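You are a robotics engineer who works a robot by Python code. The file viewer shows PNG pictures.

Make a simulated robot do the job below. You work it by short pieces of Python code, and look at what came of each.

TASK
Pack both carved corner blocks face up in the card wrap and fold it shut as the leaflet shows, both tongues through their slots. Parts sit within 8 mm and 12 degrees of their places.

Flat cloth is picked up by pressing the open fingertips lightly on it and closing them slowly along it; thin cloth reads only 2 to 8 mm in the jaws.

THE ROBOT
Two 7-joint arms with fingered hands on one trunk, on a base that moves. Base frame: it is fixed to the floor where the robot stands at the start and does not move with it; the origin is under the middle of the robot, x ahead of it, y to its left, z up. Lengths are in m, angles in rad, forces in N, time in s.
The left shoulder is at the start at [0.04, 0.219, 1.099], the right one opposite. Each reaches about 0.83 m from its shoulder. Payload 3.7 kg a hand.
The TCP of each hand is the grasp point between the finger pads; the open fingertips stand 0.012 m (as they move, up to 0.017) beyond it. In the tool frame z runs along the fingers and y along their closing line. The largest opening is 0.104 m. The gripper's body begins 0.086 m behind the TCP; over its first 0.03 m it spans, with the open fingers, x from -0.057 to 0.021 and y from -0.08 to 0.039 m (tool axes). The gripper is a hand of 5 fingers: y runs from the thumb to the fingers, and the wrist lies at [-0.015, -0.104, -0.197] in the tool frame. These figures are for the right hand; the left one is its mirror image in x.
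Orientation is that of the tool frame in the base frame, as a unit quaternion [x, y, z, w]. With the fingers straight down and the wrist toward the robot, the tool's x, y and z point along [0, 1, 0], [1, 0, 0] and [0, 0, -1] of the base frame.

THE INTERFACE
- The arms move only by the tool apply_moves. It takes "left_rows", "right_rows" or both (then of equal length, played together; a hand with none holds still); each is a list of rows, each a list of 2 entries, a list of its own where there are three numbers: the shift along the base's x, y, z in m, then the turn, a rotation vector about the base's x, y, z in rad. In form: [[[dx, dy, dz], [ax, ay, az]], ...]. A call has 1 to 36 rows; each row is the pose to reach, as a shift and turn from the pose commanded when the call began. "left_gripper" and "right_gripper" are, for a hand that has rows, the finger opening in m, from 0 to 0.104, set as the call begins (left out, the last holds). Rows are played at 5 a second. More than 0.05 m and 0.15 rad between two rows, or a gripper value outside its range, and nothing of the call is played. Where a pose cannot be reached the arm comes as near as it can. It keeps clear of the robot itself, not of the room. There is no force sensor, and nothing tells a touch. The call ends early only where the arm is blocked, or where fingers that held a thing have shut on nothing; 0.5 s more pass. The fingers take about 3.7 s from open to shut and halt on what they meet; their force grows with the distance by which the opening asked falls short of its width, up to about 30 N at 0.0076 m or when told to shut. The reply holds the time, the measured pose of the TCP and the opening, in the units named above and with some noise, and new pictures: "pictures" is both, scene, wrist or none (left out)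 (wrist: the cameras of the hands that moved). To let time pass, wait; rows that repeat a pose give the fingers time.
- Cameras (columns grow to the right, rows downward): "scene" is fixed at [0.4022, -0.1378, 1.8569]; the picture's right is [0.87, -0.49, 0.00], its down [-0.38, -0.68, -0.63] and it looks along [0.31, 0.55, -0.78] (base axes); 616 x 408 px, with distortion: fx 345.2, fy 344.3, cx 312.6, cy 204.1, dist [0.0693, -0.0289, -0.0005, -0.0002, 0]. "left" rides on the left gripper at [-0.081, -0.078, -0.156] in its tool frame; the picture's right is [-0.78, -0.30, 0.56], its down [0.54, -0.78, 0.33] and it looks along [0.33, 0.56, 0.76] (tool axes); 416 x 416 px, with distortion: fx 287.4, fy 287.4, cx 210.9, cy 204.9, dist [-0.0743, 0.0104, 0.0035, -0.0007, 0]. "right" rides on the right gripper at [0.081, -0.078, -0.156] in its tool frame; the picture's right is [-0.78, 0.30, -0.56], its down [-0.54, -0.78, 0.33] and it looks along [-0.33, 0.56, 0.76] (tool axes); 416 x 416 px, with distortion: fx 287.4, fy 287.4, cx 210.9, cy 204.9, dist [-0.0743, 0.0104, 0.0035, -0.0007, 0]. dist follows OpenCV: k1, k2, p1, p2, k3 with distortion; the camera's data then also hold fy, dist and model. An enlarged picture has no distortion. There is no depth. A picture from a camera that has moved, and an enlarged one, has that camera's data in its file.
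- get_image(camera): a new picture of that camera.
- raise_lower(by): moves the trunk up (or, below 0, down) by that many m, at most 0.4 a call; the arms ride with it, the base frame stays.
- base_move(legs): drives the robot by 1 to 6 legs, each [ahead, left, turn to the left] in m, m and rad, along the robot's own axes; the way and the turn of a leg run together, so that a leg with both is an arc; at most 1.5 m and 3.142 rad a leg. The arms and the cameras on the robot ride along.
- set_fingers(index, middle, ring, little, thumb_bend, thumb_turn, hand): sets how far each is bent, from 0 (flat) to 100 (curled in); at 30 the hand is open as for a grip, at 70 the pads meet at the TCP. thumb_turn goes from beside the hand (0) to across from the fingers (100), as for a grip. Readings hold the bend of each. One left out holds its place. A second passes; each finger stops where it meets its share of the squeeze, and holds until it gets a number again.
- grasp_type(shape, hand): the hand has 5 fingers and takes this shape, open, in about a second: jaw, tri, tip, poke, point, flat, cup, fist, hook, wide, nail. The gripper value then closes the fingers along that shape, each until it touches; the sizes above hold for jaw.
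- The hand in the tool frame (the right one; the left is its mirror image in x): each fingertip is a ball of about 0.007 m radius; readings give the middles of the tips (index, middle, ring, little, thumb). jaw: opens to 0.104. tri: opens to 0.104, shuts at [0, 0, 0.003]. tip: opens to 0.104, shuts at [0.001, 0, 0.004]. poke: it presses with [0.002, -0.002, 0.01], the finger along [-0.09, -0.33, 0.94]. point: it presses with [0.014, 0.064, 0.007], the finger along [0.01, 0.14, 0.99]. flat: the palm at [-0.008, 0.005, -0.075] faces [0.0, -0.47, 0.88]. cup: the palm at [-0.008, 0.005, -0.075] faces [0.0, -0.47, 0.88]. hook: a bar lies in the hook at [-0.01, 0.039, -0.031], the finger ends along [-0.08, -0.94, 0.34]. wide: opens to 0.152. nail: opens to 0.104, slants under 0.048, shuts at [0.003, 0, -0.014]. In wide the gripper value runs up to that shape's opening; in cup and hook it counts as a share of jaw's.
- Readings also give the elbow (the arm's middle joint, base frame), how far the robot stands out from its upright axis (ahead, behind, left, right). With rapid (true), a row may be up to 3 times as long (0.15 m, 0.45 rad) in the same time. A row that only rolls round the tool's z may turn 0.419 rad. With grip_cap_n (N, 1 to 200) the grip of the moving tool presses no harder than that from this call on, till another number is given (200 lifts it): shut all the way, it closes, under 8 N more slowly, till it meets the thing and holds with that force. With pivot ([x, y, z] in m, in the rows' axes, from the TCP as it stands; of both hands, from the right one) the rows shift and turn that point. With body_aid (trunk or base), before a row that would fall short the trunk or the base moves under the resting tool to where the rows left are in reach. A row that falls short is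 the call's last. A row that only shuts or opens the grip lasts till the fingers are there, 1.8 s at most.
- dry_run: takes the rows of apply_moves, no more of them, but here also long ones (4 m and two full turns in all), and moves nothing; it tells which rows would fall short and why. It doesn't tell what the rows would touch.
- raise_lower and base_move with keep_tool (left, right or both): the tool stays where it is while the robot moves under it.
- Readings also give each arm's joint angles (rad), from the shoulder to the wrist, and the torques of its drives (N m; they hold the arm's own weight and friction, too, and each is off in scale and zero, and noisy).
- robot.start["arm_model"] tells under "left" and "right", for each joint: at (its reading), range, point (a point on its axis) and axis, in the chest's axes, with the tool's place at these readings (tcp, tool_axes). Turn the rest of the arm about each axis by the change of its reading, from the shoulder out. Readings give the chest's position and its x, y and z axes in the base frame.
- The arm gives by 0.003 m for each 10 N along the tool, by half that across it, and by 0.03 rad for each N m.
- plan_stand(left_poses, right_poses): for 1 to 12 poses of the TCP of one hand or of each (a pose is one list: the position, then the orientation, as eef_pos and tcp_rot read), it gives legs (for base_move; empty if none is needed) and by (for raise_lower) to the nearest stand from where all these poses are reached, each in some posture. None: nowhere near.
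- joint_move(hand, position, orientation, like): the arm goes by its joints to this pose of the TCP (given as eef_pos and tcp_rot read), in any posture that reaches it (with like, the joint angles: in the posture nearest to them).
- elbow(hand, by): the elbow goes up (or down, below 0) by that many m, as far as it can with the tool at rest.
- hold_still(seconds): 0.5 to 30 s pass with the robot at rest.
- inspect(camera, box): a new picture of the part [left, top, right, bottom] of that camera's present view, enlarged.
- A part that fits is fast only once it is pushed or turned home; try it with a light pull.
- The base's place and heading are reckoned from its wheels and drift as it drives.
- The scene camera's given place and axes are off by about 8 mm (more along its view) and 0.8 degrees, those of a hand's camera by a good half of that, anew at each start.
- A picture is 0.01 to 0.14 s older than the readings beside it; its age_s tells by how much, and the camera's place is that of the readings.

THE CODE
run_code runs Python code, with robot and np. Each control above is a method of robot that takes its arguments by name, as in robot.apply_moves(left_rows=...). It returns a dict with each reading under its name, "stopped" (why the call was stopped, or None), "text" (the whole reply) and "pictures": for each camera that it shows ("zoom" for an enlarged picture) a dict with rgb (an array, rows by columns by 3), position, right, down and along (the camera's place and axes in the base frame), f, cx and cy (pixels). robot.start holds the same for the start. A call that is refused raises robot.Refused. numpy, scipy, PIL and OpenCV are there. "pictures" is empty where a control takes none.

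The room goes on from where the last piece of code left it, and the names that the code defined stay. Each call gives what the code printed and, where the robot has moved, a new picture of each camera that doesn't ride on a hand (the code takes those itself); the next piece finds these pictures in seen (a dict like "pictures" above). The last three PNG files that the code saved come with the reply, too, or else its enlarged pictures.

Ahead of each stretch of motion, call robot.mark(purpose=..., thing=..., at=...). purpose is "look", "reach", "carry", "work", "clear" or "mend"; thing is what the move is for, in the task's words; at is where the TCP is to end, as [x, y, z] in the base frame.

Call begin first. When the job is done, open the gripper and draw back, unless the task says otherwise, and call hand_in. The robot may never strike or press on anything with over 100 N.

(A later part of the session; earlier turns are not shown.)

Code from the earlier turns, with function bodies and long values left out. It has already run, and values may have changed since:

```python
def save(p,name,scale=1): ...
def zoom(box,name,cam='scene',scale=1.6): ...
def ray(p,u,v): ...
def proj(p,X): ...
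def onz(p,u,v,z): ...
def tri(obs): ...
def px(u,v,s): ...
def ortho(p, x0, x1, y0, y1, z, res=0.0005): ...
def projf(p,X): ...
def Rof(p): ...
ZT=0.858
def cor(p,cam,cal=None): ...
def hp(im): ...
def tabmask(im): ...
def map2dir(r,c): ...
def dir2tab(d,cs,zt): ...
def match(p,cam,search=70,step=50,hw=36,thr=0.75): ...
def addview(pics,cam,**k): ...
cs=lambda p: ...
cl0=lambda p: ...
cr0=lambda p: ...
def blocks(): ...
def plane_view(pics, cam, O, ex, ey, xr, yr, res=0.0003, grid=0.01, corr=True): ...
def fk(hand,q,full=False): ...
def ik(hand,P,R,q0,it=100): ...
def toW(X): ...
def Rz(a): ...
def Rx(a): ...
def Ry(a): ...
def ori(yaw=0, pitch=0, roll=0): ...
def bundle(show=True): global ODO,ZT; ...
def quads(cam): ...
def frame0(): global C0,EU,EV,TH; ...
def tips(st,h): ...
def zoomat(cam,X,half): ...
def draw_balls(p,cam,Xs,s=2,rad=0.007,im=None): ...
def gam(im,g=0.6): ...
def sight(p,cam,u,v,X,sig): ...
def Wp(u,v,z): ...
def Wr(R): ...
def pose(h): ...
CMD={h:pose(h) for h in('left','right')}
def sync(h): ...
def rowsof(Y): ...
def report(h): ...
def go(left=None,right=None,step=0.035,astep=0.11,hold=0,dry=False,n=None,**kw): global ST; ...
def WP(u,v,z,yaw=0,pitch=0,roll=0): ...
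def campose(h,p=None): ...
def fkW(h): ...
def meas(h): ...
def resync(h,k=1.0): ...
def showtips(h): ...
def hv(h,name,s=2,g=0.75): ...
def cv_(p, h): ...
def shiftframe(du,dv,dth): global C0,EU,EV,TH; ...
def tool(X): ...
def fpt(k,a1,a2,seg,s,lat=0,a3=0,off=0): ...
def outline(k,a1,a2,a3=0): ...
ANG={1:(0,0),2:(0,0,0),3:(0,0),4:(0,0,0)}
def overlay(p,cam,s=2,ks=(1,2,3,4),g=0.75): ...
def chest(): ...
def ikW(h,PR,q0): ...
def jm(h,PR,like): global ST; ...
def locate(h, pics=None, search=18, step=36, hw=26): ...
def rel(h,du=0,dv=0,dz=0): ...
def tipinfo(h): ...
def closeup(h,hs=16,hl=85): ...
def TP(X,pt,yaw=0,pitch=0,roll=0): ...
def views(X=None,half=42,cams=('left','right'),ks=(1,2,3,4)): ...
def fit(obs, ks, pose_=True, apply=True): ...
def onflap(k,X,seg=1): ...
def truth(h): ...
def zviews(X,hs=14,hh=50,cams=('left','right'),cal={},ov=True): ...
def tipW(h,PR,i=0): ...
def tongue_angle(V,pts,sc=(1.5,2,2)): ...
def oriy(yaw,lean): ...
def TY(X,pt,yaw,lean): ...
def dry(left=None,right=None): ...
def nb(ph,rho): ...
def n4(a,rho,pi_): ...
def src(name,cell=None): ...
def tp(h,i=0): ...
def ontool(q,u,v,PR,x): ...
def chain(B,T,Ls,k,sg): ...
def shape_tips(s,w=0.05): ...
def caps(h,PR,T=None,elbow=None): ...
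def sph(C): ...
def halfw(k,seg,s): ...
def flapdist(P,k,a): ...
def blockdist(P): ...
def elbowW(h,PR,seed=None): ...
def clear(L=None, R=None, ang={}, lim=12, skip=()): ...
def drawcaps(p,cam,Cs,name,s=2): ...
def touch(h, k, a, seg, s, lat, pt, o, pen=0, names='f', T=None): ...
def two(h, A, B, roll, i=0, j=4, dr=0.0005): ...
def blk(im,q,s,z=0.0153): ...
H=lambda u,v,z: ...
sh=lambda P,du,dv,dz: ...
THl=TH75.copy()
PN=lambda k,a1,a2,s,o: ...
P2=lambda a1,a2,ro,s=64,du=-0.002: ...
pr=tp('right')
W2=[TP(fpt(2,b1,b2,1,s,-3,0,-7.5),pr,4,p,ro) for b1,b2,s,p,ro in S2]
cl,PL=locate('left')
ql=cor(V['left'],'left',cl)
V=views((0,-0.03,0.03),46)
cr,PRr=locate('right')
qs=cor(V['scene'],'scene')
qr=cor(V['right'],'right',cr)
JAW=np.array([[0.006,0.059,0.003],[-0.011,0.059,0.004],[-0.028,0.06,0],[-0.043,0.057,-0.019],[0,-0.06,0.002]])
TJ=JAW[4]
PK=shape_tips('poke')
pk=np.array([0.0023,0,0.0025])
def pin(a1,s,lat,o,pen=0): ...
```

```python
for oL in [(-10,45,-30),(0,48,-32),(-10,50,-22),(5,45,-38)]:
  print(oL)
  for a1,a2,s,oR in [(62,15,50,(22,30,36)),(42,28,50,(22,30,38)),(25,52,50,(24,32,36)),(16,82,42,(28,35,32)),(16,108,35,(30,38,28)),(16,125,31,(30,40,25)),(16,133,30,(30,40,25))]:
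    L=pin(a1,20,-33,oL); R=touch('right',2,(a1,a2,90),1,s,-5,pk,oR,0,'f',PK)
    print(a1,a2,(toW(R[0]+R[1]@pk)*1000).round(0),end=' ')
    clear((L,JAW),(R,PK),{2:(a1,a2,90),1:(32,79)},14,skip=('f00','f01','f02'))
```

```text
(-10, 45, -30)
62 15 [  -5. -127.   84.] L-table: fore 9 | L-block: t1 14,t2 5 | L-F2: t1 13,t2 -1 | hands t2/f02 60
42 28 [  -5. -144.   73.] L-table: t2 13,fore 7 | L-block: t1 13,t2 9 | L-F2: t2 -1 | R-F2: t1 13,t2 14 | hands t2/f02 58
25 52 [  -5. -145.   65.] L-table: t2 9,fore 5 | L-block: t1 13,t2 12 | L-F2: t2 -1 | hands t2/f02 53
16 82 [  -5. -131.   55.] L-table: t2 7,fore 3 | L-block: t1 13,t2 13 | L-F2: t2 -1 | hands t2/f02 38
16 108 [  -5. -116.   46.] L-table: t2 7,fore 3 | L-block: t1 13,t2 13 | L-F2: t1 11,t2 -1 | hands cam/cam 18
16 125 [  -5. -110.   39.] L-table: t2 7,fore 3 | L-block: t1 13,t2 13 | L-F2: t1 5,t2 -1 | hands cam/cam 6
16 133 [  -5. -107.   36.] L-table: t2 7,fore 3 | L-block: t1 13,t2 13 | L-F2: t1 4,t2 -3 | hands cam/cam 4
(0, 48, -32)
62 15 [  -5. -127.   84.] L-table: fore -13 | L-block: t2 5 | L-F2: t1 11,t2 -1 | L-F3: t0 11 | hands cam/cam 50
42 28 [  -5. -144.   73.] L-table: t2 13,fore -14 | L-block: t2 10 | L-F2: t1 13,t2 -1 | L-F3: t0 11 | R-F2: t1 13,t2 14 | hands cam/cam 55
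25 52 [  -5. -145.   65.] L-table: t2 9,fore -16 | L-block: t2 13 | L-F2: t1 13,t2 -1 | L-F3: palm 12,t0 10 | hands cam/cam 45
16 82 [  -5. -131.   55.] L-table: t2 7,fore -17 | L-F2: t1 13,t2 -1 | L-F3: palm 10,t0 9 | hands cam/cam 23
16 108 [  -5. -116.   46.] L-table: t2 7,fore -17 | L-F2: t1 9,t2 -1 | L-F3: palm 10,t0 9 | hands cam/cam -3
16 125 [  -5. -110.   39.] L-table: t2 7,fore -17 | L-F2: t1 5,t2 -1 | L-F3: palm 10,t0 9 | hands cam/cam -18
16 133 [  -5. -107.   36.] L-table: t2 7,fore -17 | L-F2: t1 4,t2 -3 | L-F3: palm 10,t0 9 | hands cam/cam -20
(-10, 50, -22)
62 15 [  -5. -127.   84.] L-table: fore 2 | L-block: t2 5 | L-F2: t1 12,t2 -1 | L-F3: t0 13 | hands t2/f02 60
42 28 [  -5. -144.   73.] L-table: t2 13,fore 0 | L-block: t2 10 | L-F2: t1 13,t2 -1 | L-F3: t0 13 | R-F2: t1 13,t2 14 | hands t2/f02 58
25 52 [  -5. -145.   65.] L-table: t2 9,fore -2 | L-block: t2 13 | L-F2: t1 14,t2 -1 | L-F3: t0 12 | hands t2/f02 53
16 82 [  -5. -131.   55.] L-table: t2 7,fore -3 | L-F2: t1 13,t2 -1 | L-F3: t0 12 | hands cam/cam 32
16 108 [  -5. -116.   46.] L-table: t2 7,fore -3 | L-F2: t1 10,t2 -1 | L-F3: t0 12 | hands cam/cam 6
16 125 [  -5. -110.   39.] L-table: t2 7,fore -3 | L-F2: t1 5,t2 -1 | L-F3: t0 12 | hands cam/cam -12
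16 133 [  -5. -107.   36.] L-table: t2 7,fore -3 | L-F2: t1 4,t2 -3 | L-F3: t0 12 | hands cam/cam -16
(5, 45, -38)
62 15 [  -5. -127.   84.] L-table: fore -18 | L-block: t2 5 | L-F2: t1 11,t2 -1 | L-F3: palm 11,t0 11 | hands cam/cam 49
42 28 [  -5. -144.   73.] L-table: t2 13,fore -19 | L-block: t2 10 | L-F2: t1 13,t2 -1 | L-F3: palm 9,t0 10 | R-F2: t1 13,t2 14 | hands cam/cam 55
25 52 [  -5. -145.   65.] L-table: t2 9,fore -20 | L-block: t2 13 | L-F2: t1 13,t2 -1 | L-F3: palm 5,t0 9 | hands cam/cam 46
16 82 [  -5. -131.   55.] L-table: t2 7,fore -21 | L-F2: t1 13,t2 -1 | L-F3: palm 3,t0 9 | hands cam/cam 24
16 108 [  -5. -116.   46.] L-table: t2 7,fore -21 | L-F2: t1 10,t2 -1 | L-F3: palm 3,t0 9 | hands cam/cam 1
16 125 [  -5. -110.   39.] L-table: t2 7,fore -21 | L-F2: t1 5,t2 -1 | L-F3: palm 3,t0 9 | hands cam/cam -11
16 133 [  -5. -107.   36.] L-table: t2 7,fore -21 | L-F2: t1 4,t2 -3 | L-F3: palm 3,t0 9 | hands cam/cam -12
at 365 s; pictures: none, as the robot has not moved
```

```python
oL=(-14,41,-28)
SEQ=[(62,15,50,(22,30,36)),(42,28,50,(22,30,38)),(25,52,50,(25,32,36)),(16,82,42,(30,35,31)),(16,108,35,(35,37,27)),(16,128,31,(37,38,25))]
for a1,a2,s,oR in SEQ:
    L=pin(a1,20,-32,oL); R=touch('right',2,(a1,a2,90),1,s,-5,pk,oR,0,'f',PK)
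    print(a1,a2,end=' '); clear((L,JAW),(R,PK),{2:(a1,a2,90),1:(32,79)},10,skip=('f00','f01','f02'))
WL=[TP([-0.001,0.121,0.030],THl,0,20,-16),TP([-0.002,0.132,0.055],THl,0,21,-18),TP([-0.010,0.133,0.125],THl,-3,26,-20),TP([-0.018,0.105,0.158],THl,-6,30,-22)]
WR=[TP([-0.001,-0.106,0.050],pk,9,36,26),TP([-0.003,-0.122,0.062],pk,15,33,32),TP([-0.004,-0.133,0.075],pk,20,31,35),TP([-0.005,-0.137,0.080],pk,22,30,36)]
for l,rr,a in zip(WL,WR,[(10,110),(32,79),(32,79),(32,79)]): clear((l,None),(rr,PK),{1:a,2:(62,15,90)},10)
go(left=WL,right=WR,step=0.012,dry=True)
```

```text
62 15 L-block: t2 5 | L-F2: t2 -1 | hands t2/f02 59
42 28 L-block: t2 9 | L-F2: t2 -1 | hands t2/f02 58
25 52 L-table: t2 9 | L-F2: t2 -1 | hands t2/f02 52
16 82 L-table: t2 7 | L-F2: t2 -1 | hands t2/f02 37
16 108 L-table: t2 7 | L-F2: t1 10,t2 -1 | hands t2/f02 25
16 128 L-table: t2 7 | L-F2: t1 3,t2 -1 | hands t2/f02 18
L-F1: t1 8,t2 -3 | R-F2: f00 -9,f01 -9,f02 -5,palm -1,f10 5,f11 5,f12 7,t1 -10,t2 -9 | hands cam/cam 146
R-F2: f00 8,f01 2,f02 -1,t1 8,t2 9 | hands cam/cam 204
R-F2: f02 7 | hands cam/cam 247
hands t2/f02 239
15 rows every row is in reach
left fingertips at the last pose, as now bent (base frame): [[0.506, 0.493, 1.04], [0.438, 0.507, 1.055], [0.431, 0.524, 1.054], [0.427, 0.536, 1.055], [0.428, 0.474, 1.001]]
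right fingertips at the last pose, as now bent (base frame): [[0.472, 0.231, 0.918], [0.463, 0.189, 0.944], [0.465, 0.172, 0.939], [0.467, 0.158, 0.936], [0.459, 0.204, 0.949]]
at 365 s; pictures: scene
```

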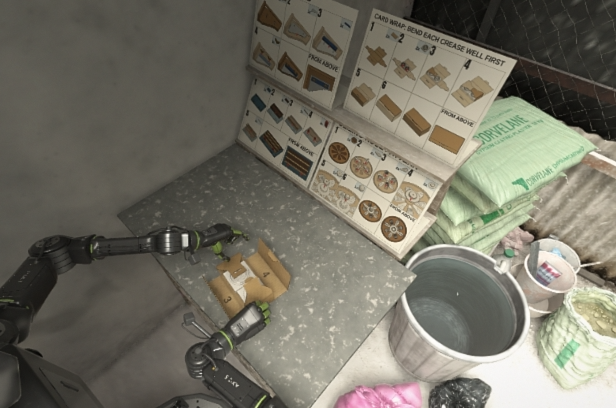

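```python
robot.mark(purpose='mend',thing='flap 2 of the card wrap (new hold for its top crease)',at=pin(62,20,-32,oL)[0].tolist())
r=go(left=WL,right=WR,step=0.012,left_gripper=0.104)
if not r['stopped']:
    ST=robot.grasp_type(shape='jaw',hand='left'); print(ST['stopped'])
V=views((0,0,0.04),50)
tipinfo('left')
```

```text
left W [ 20.6 113.4 184.3] err [-0.5  2.9  2.8] aerr 0.5 w 0.0974 q [ 1.1   1.03 -1.08  1.96  0.82 -0.64  1.02] elbow [-0.41  0.34  0.25]
right W [  -6.7 -142.3   78.8] err [-1.4 -2.1 -1.6] aerr 0.5 w 0.0 q [ 1.11  0.94 -1.64  2.22 -0.23 -0.93  2.22] elbow [-0.17 -0.58  0.23]
None
left tq [9.17, 3.59, 8.22, 1.28, -0.59, 1.2, 0.06] idx [-0.0056, 0.0577, 0.0028] th [0.0006, -0.0584, 0.0022] w 0.0983
at 369 s; pictures: scene, a.png, b.png, c.png
```

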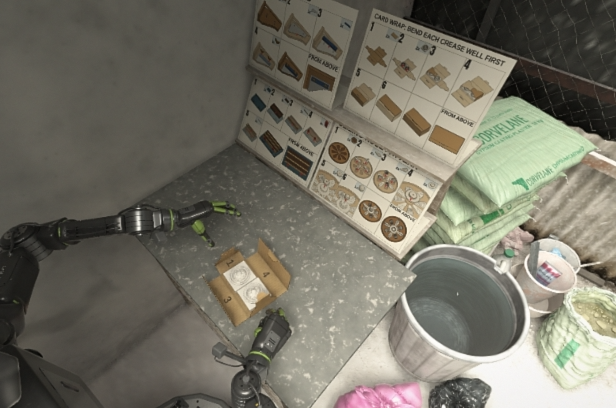

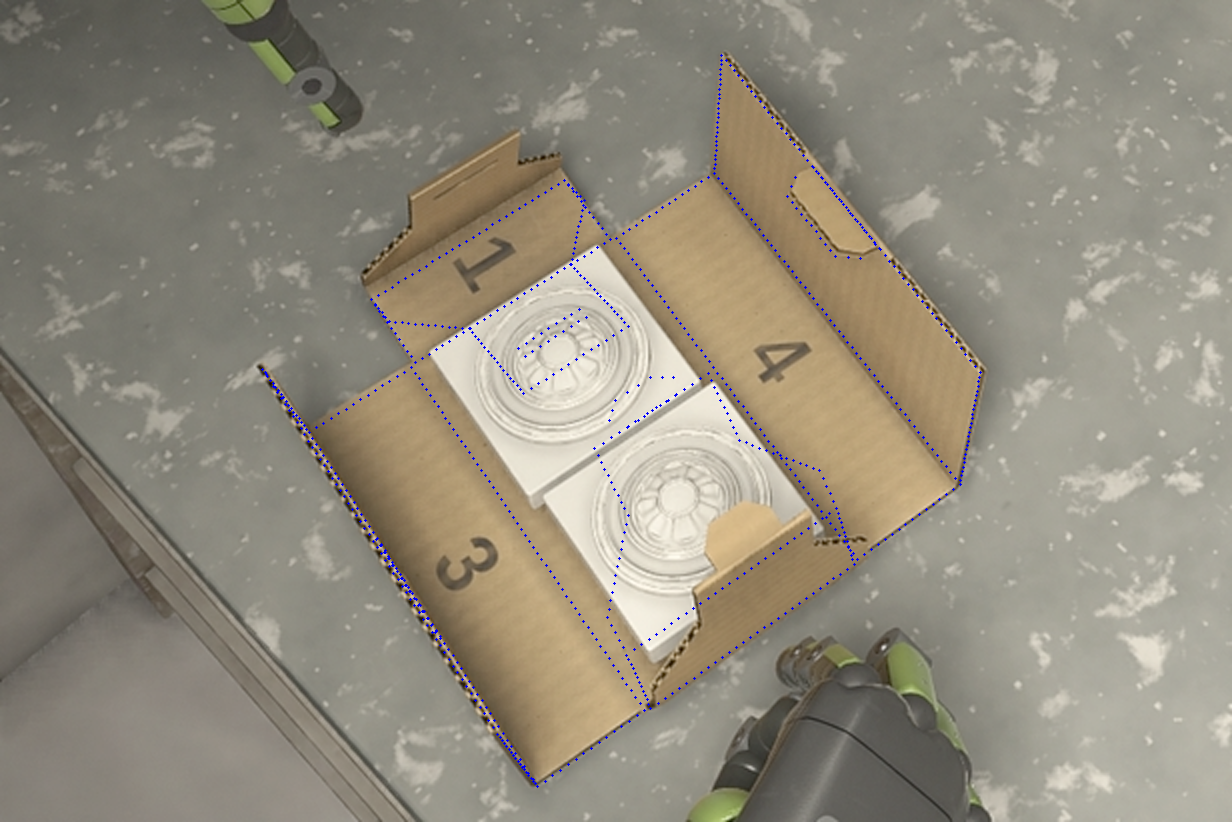

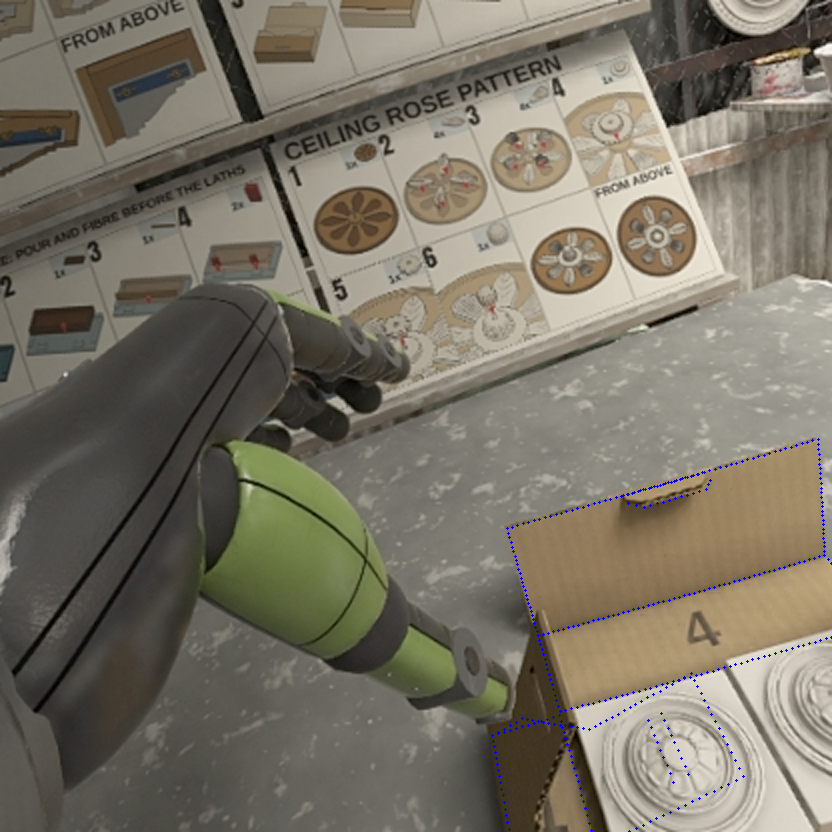

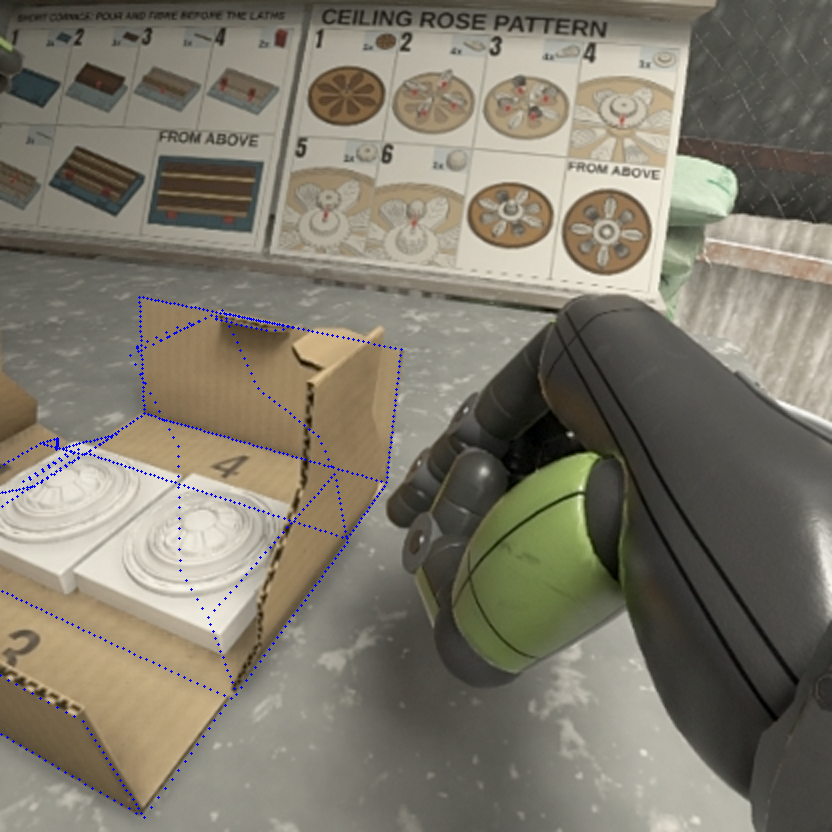

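```python
qs=cor(V['scene'],'scene'); ql=cor(V['left'],'left'); qr=cor(V['right'],'right')
ANG[1]=(30,78); ANG[2]=(72,17,90)
x=fit([(qs,2,809,511,2,1,89,23.2,0),(qs,2,694,590,2,1,89,-23.2,0),(qs,2,864,539,2,1,20.5,45.4,0),(qs,2,815,543,2,1,55,23.2,0),(qs,2,698,622,2,1,55,-23.2,0),(qs,2,656,684,2,1,20.5,-45.4,0),(qr,2,311,380,2,1,89,-23.2,0),(qr,2,381,326,2,1,89,23.2,0),
(qs,2,518,130,1,1,111,-23.2,0),(qs,2,410,195,1,1,111,23.2,0),(qs,2,520,164,1,1,55,-23.2,0),(qs,2,411,229,1,1,55,23.2,0),(qs,2,560,154,1,1,20.5,-45.4,0),(qs,2,362,276,1,1,20.5,45.4,0),(ql,2,540,611,1,1,111,-23.2,0)],[1,2],pose_=False)
def blockpose(q,pts,s=2):
    P=np.array([toW(onz(q,*px(u,v,s),ZT+0.0153))*1000 for u,v in pts]); print(P[:,:2].round(1).tolist())
blockpose(qs,[(429,352),(601,245),(701,380),(530,495)])
blockpose(qs,[(543,491),(712,380),(648,651)])
```

```text
shift [-0. -0. -0.] {1: [15.7, 95.7], 2: [68.3, 14.5, 90.0]} res mm [1.4 0.8 2.  0.9 1.7 1.  1.9 1.6 0.9 0.4 1.2 1.  1.1 0.9 0.3]
[[-40.0, 81.7], [38.6, 81.1], [38.3, 5.0], [-39.2, 4.4]]
[[-34.4, 2.7], [41.7, 2.3], [-36.0, -76.1]]
at 369 s; pictures: none, as the robot has not moved
```

```python
TJ=tp('left',4)
WL=[TP([-0.025,0.040,0.150],TJ,-9,34,-23),TP([-0.030,-0.030,0.118],TJ,-12,38,-25),TP([-0.031,-0.072,0.070],TJ,-14,40,-27),TP([-0.031,-0.086,0.033],TJ,*oL)]
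Rn=sh(touch('right',2,(60,15,90),1,50,-5,pk,(22,30,36),0,'f',PK),0,-0.004,0)
print((toW(Rn[0]+Rn[1]@pk)*1000).round(0))
for l in WL: clear((l,JAW),(CMD['right'],PK),{},12)
go(left=WL,step=0.016,dry=True)
```

```text
[  -5. -134.   83.]
hands t2/f02 176
hands t2/f02 100
hands t2/f02 55
L-block: t2 10 | L-F2: t2 5 | hands t2/f02 58
17 rows every row is in reach
left fingertips at the last pose, as now bent (base frame): [[0.53, 0.303, 0.944], [0.532, 0.317, 0.935], [0.528, 0.331, 0.925], [0.518, 0.353, 0.928], [0.438, 0.283, 0.875]]
at 369 s; pictures: scene
```

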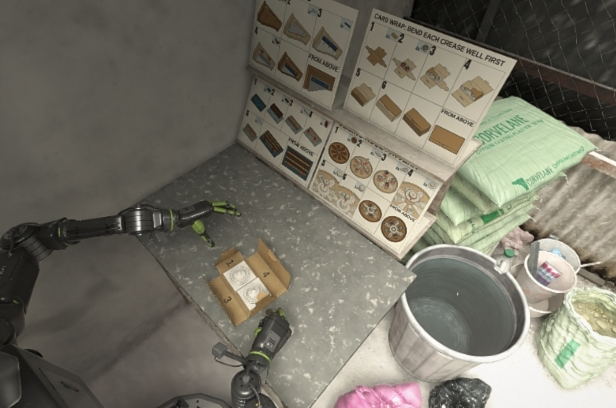

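```python
robot.mark(purpose='reach',thing='wall of flap 2 of the card wrap',at=WL[-1][0].tolist())
r=go(left=WL,step=0.016)
cl,PL=locate('left'); print(tipW('left',PL,4),onflap(2,PL[0]+PL[1]@tp('left',4),0))
V=views((0,-0.07,0.04),42)
tipinfo('left')
```

```text
left W [ 13.5 -75.1  71. ] err [-1.7  3.3  2.4] aerr 0.8 w 0.0985 q [ 0.59  0.54 -1.    1.95 -0.11 -0.63  1.4 ] elbow [-0.38  0.23  0.09]
left 40 true TCP [ 12.3 -76.6  70. ]
[-35.7 -84.6  33.9] [ 28.7 -35.7  16.5]
left tq [8.51, 0.59, 6.12, 4.17, -0.81, 0.95, 0.05] idx [-0.0056, 0.0577, 0.0028] th [0.0003, -0.0605, 0.0023] w 0.0985
at 374 s; pictures: scene, a.png, b.png, c.png
```

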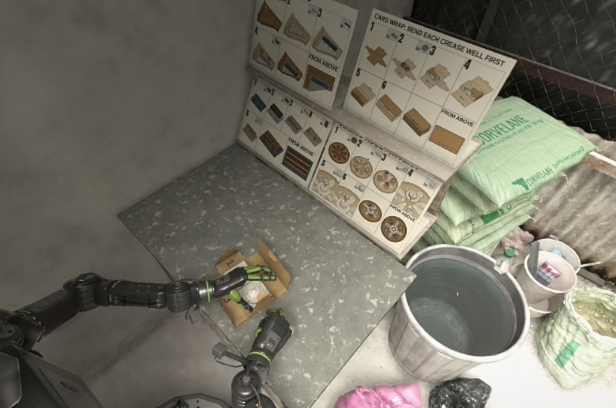

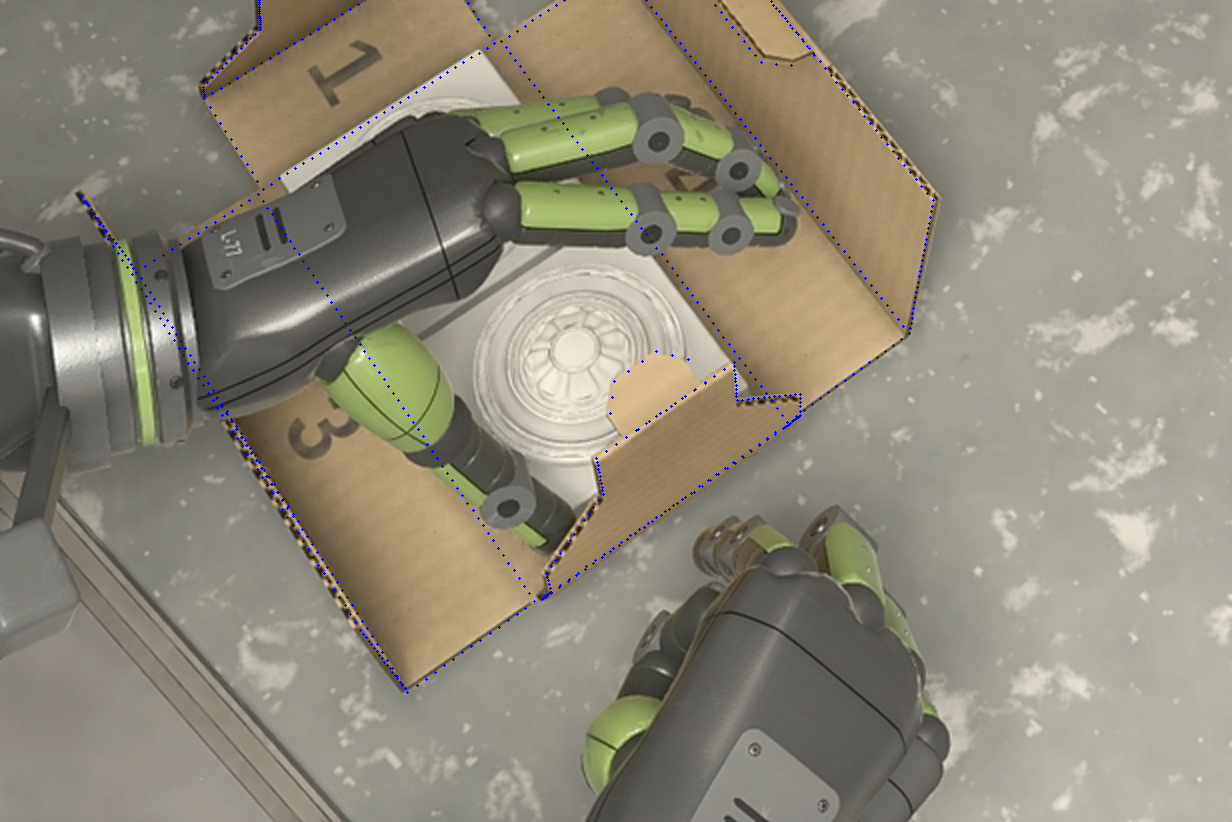

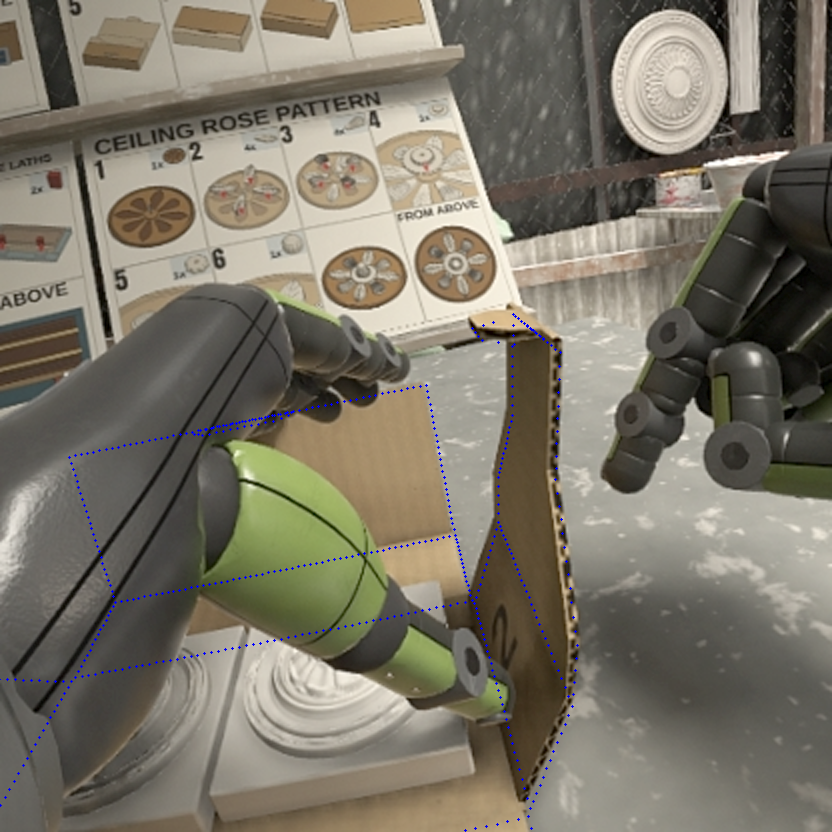

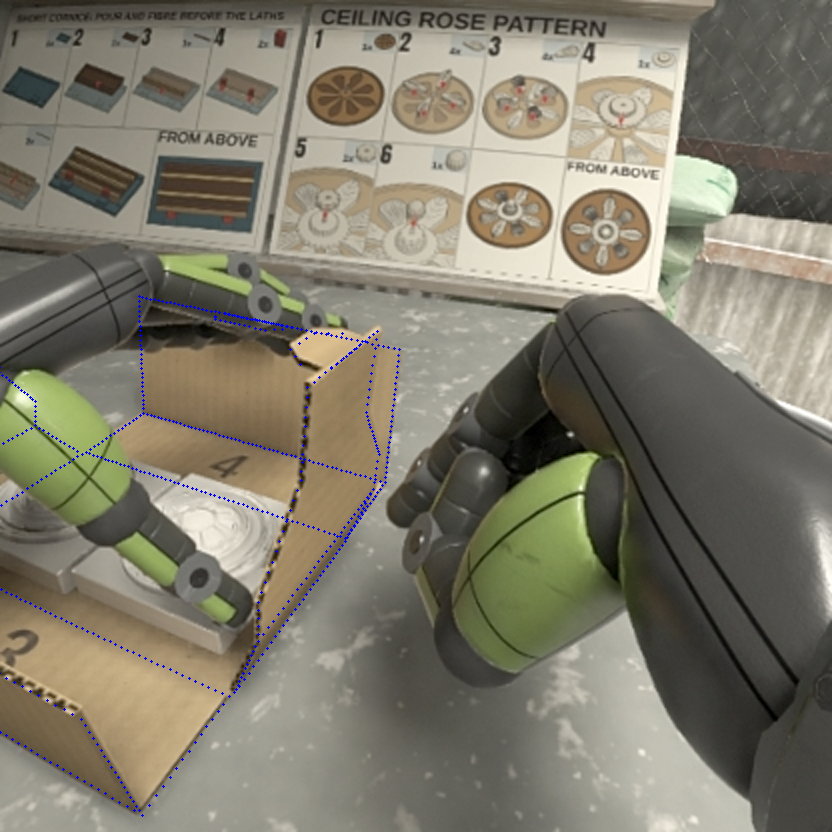

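```python
TJ=tp('left',4)
def pinL(a1,s,lat,pen): return sh(pin(a1,s,lat,oL,pen),0.003,-0.001,0)
def pushR(a1,a2,s,o,pen=0,lat=-6): return touch('right',2,(a1,a2,90),1,s,lat,pk,o,pen,'f',PK)
WL=[pinL(64,21,-31,0),pinL(42,20.5,-31,1),pinL(25,20,-31,2.5),pinL(15,19.5,-31,4)]
WR=[CMD['right'],pushR(42,28,50,(22,30,38)),pushR(25,52,50,(25,32,36)),pushR(15,85,42,(30,35,31))]
robot.mark(purpose='work',thing='flap 2 top crease of the card wrap',at=pushR(16,128,31,(37,38,25))[0].tolist())
r=go(left=WL,right=WR,n=12)
V=views((0,-0.07,0.04),42)
tipinfo('left')
```

```text
left W [ 18.6 -94.9  52.9] err [-1.5  5.   5.8] aerr 1.2 w 0.0951 q [ 0.57  0.47 -1.01  1.88 -0.15 -0.62  1.39] elbow [-0.38  0.21  0.08]
right W [  -6.5 -134.4   55.7] err [-0.5 -2.   0.7] aerr 0.3 w 0.0 q [ 1.03  0.92 -1.65  2.14 -0.42 -0.82  2.22] elbow [-0.17 -0.57  0.22]
left tq [5.98, -1.37, 1.71, 3.45, 0.29, 0.91, 0.04] idx [-0.0056, 0.0577, 0.0028] th [-0.0001, -0.0582, 0.001] w 0.0951
at 378 s; pictures: scene, a.png, b.png, c.png
```

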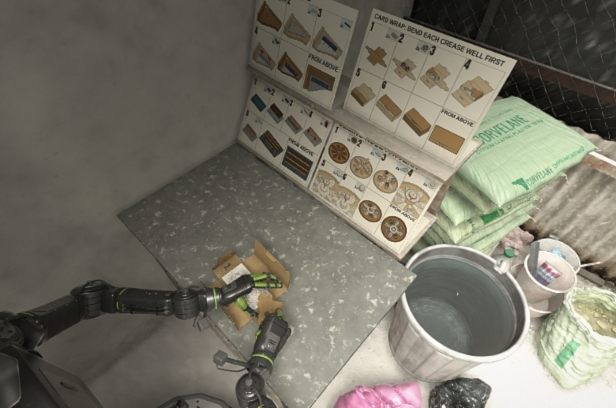

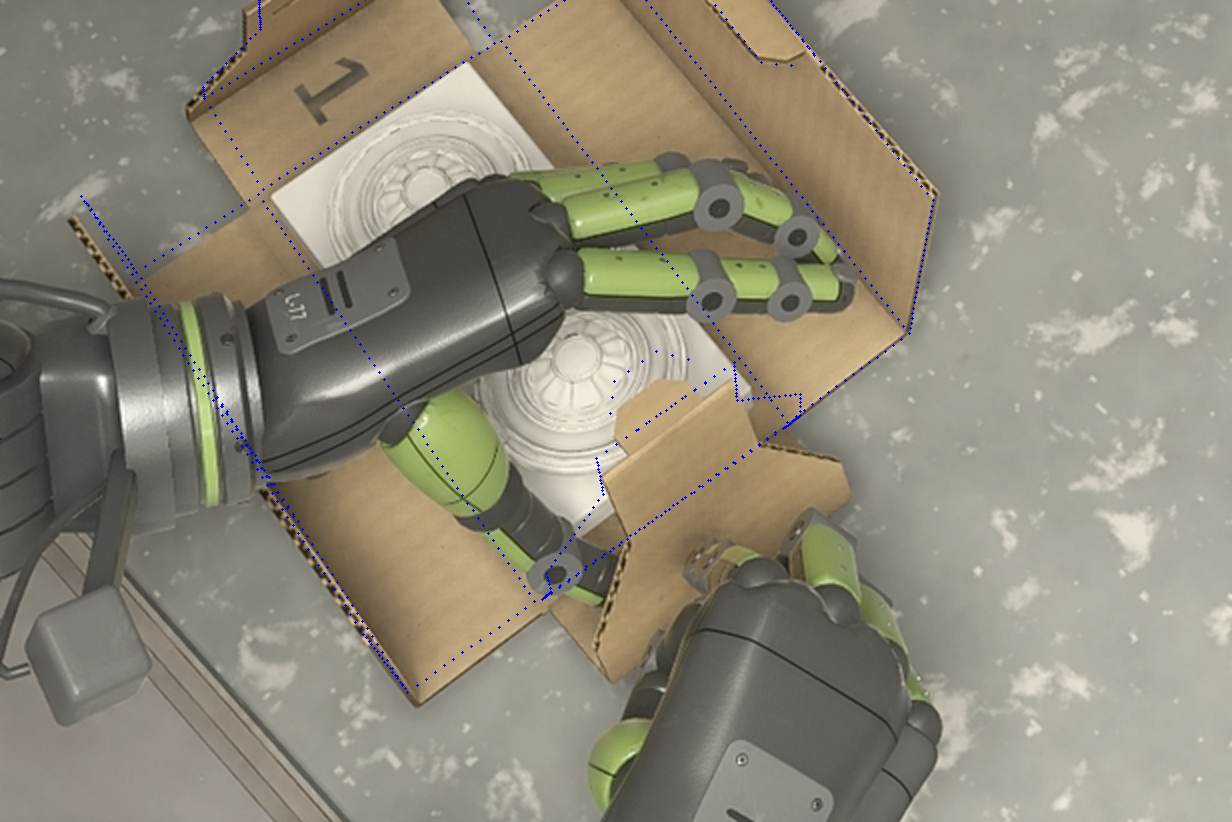

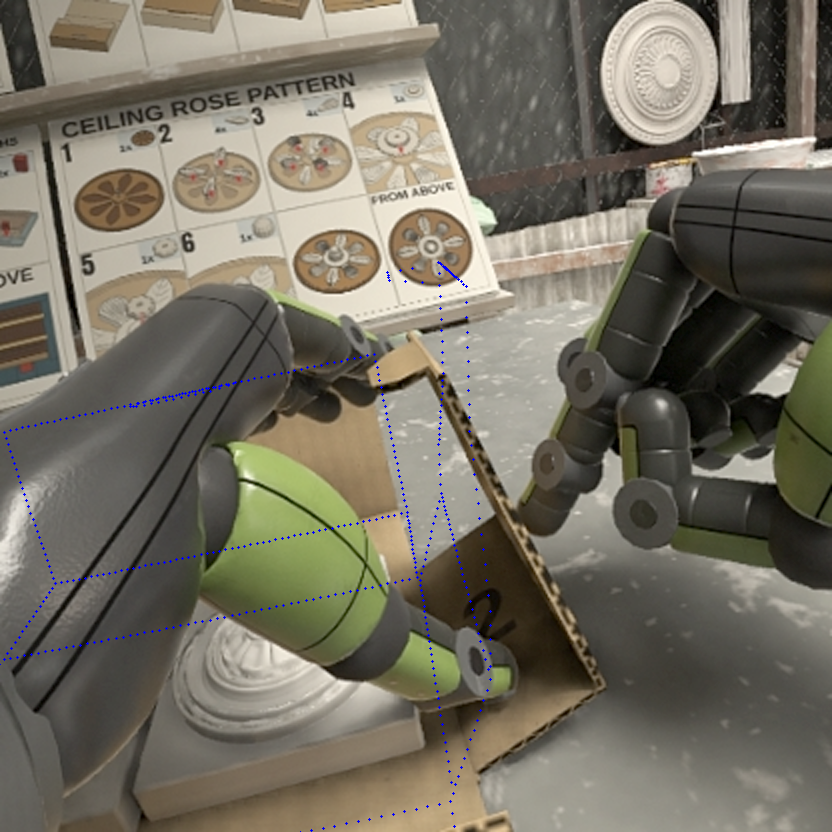

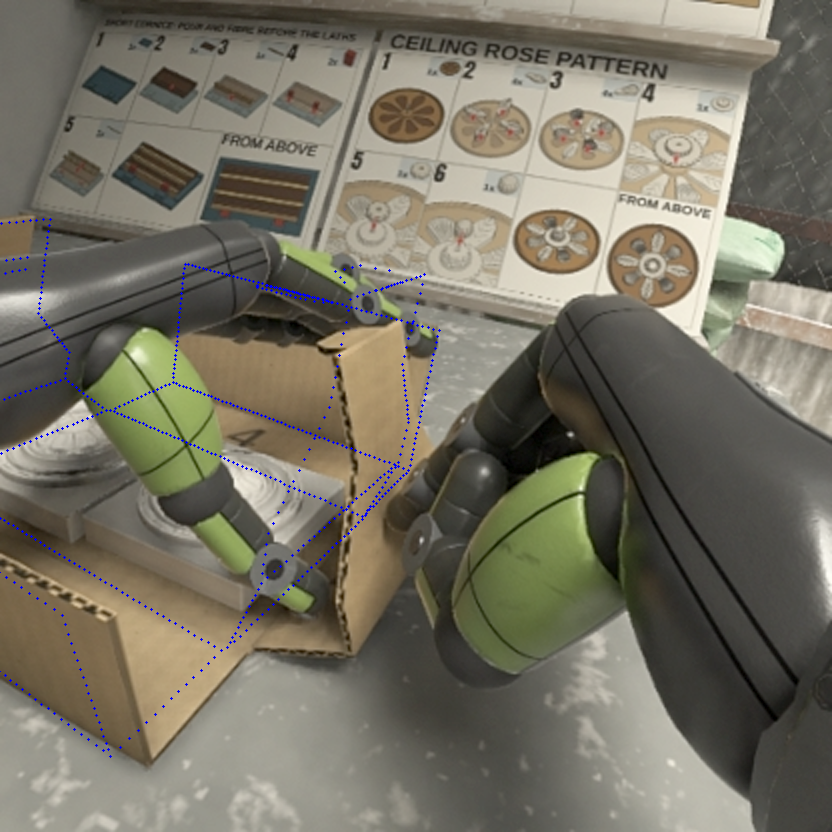

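```python
cl,PL=locate('left'); cr,PRr=locate('right')
qs=cor(V['scene'],'scene'); ql=cor(V['left'],'left',cl); qr=cor(V['right'],'right',cr)
ANG[2]=(25,80,90)
x=fit([(qs,2,735,379,2,1,89,23.2,0),(qs,2,603,472,2,1,89,-23.2,0),(qs,2,841,462,2,1,20.5,45.4,0),(qs,2,759,445,2,1,55,23.2,0),(qs,2,851,495,2,1,0,45.4,0),(qs,2,611,681,2,1,0,-45.4,0),(qs,2,547,611,2,0,0,-45.4,0),(qs,2,418,706,3,1,0,88.4,0),(qs,2,72,218,3,1,59.4,-88.4,0),(qs,2,909,334,4,1,0,-88.4,0),(qs,2,190,117,1,1,0,45.4,0),
(ql,2,603,688,2,1,0,-45.4,0),(ql,2,479,771,2,0,0,-45.4,0),(qr,2,351,656,2,1,0,-45.4,0),(qr,2,253,650,2,0,0,-45.4,0),(qr,2,336,340,2,1,89,-23.2,0),(ql,2,437,372,2,1,89,-23.2,0)],[2])
print(tipW('left',PL,4),onflap(2,PL[0]+PL[1]@tp('left',4),0),tipW('right',PRr),onflap(2,PRr[0]+PRr[1]@tp('right')))
print((toW(CMD['left'][0]+CMD['left'][1]@TJ)*1000).round(1),(toW(CMD['right'][0]+CMD['right'][1]@pk)*1000).round(1))
save(overlay(V['scene'],'scene'),'a.png')
```

```text
left 57 true TCP [ 17.2 -99.5  50.2]
right 18 true TCP [  -6.1 -135.7   53.5]
shift [-2.29 -4.97  1.96] {2: [28.0, 75.3, 90.0]} res mm [2.  1.  1.5 2.1 1.1 0.6 2.7 2.2 2.9 1.5 2.9 2.4 2.7 4.2 2.7 4.6 3.6]
frame [0.4578 0.3651 0.8385] 9.181217428975902
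[ -31.1 -100.9   16.8] [ 17.6 -31.1   8.4] [  -9.1 -126.8   52.4] [31.  -9.1 -8.9]
[ -29.2 -102.1   10.4] [  -7.9 -123.9   54.5]
at 382 s; pictures: a.png
```

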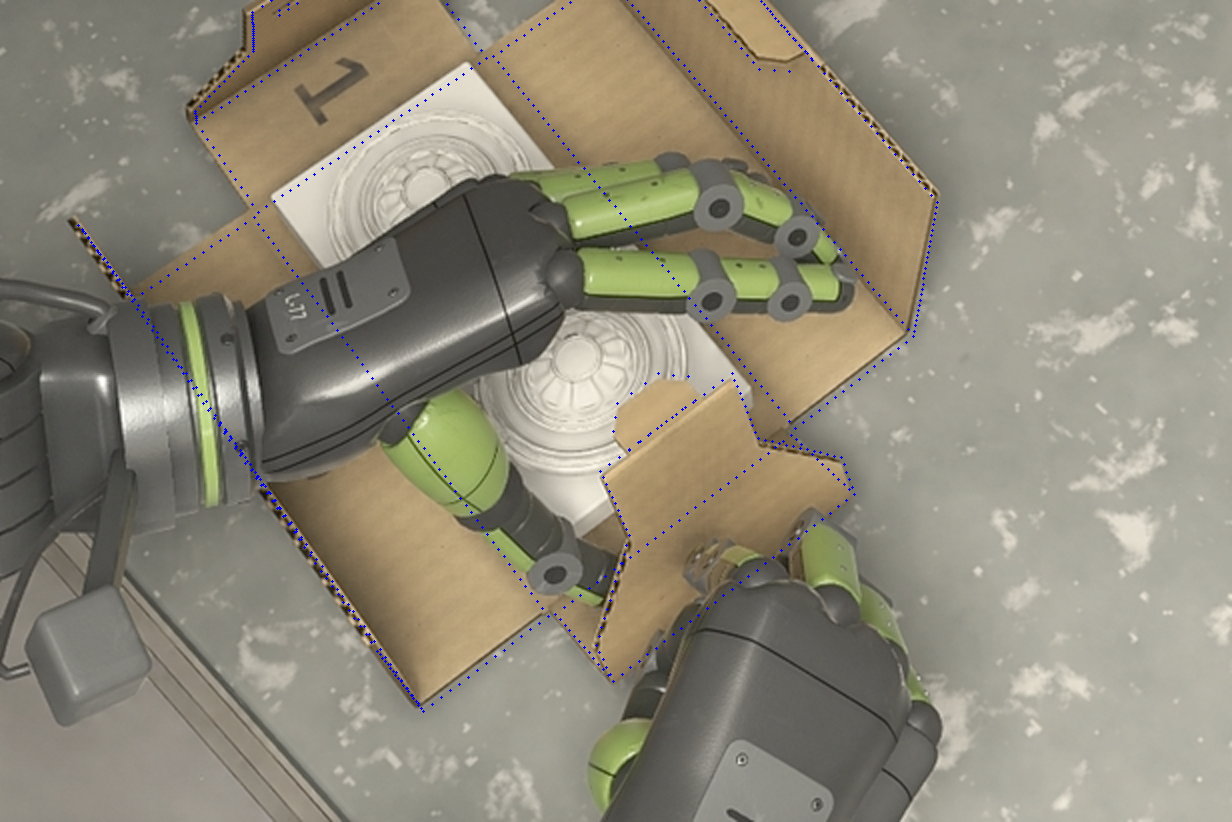

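```python
WL=[rel('left',0,-0.001,-0.002),rel('left',-0.001,-0.0015,-0.003)]
WR=[pushR(24,100,32,(33,37,27),2.5,-7),pushR(20,125,31,(35,38,25),3.5,-6)]
for w in WR: print((toW(w[0]+w[1]@pk)*1000).round(1))
r=go(left=WL,right=WR,n=8)
V=views((0,-0.07,0.04),42)
tipinfo('left');tipinfo('right')
```

```text
[  -7.  -113.3   47.5]
[  -6.  -105.    37.1]
left W [ 16.5 -95.1  49.6] err [-1.4  2.1  5.5] aerr 1.0 w 0.0925 q [ 0.55  0.46 -1.    1.87 -0.18 -0.61  1.4 ] elbow [-0.37  0.22  0.08]
right W [  -6.3 -111.4   38. ] err [-0.2 -3.2  0.1] aerr 0.3 w 0.0 q [ 1.03  0.86 -1.69  2.05 -0.53 -0.75  2.18] elbow [-0.18 -0.55  0.2 ]
left tq [6.52, 0.53, 4.48, 3.35, -0.58, 0.44, -0.16] idx [-0.0056, 0.0577, 0.0028] th [-0.0008, -0.0538, 0.0022] w 0.0925
right tq [10.7, -0.45, 6.14, 2.71, -0.67, 0.02, 0.03] idx [0.0026, -0.0008, 0.0029] th [0.0066, -0.0038, -0.041] w 0.0
at 387 s; pictures: scene, a.png, b.png, c.png
```

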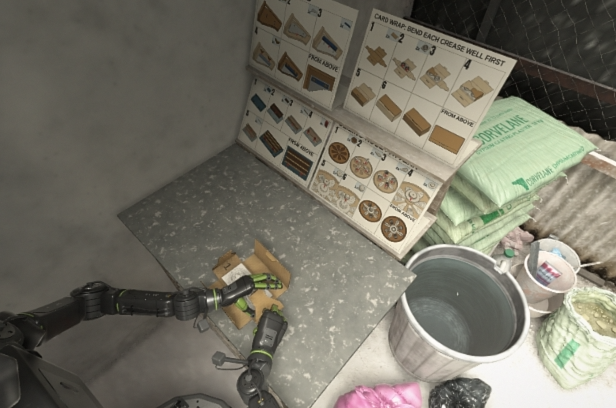

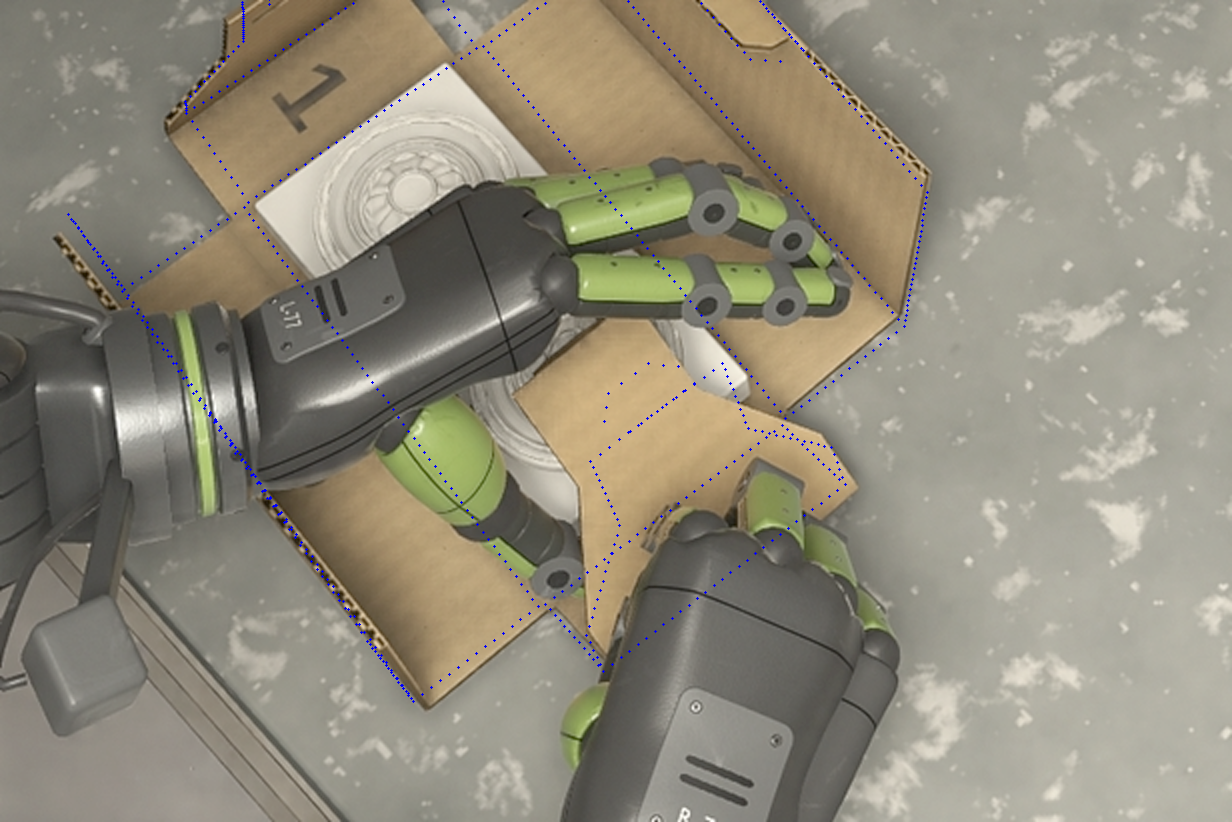

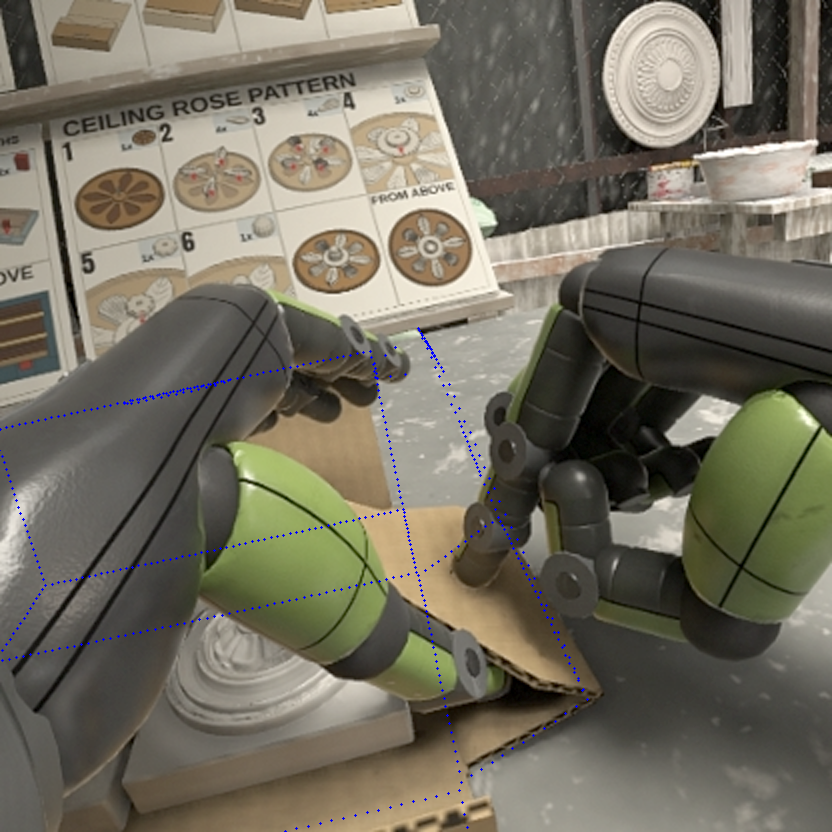

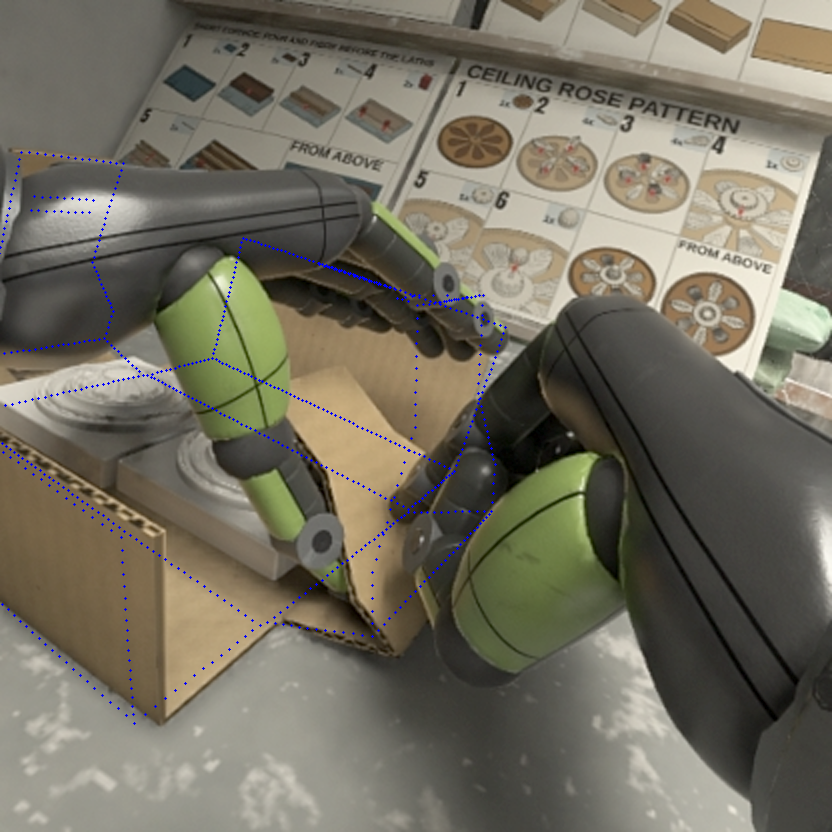

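```python
qs=cor(V['scene'],'scene'); ql=cor(V['left'],'left',cl); qr=cor(V['right'],'right',cr)
ANG[2]=(25,122,90)
x=fit([(qs,2,514,394,2,1,89,-23.2,0),(qs,2,823,433,2,1,20.5,45.4,0),(qs,2,697,390,2,1,55,23.2,0),(qs,2,858,489,2,1,0,45.4,0),(qs,2,579,487,2,1,55,-23.2,0),(qs,2,551,608,2,0,0,-45.4,0),(qs,2,428,710,3,1,0,88.4,0),(qs,2,57,236,3,1,59.4,-88.4,0),(qs,2,902,318,4,1,0,-88.4,0),(qs,2,167,131,1,1,0,45.4,0),
(ql,2,601,693,2,1,0,-45.4,0),(ql,2,468,769,2,0,0,-45.4,0),(qr,2,399,656,2,1,0,-45.4,0),(qr,2,284,623,2,0,0,-45.4,0),(qr,2,340,367,2,1,89,23.2,0)],[2])
cl,PL=locate('left')
PRr=pose('right')
print(tipW('left',PL,4),onflap(2,PL[0]+PL[1]@tp('left',4),0),onflap(2,PL[0]+PL[1]@tp('left',4),1),tipW('right',PRr),onflap(2,PRr[0]+PRr[1]@tp('right')))
print((toW(CMD['left'][0]+CMD['left'][1]@TJ)*1000).round(1),(toW(CMD['right'][0]+CMD['right'][1]@pk)*1000).round(1))
save(overlay(V['scene'],'scene'),'a.png')
```

```text
shift [-2.34 -1.18  2.58] {2: [18.4, 130.3, 90.0]} res mm [1.6 1.3 1.2 0.1 0.8 1.5 0.3 1.1 0.8 1.4 0.4 0.5 2.1 1.6 2. ]
frame [0.4556 0.3636 0.8385] 11.759652191040379
left 33 true TCP [ 13.9 -95.5  47.3]
[ -29.4 -100.2   15.7] [ 14.9 -29.4  10.3] [ 24.5 -29.4  12.9] [  -9.8 -106.3   36.6] [30.1 -9.8 -8.1]
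[ -32.5 -101.1    7.4] [  -8.3 -103.6   37.1]
at 389 s; pictures: a.png
```

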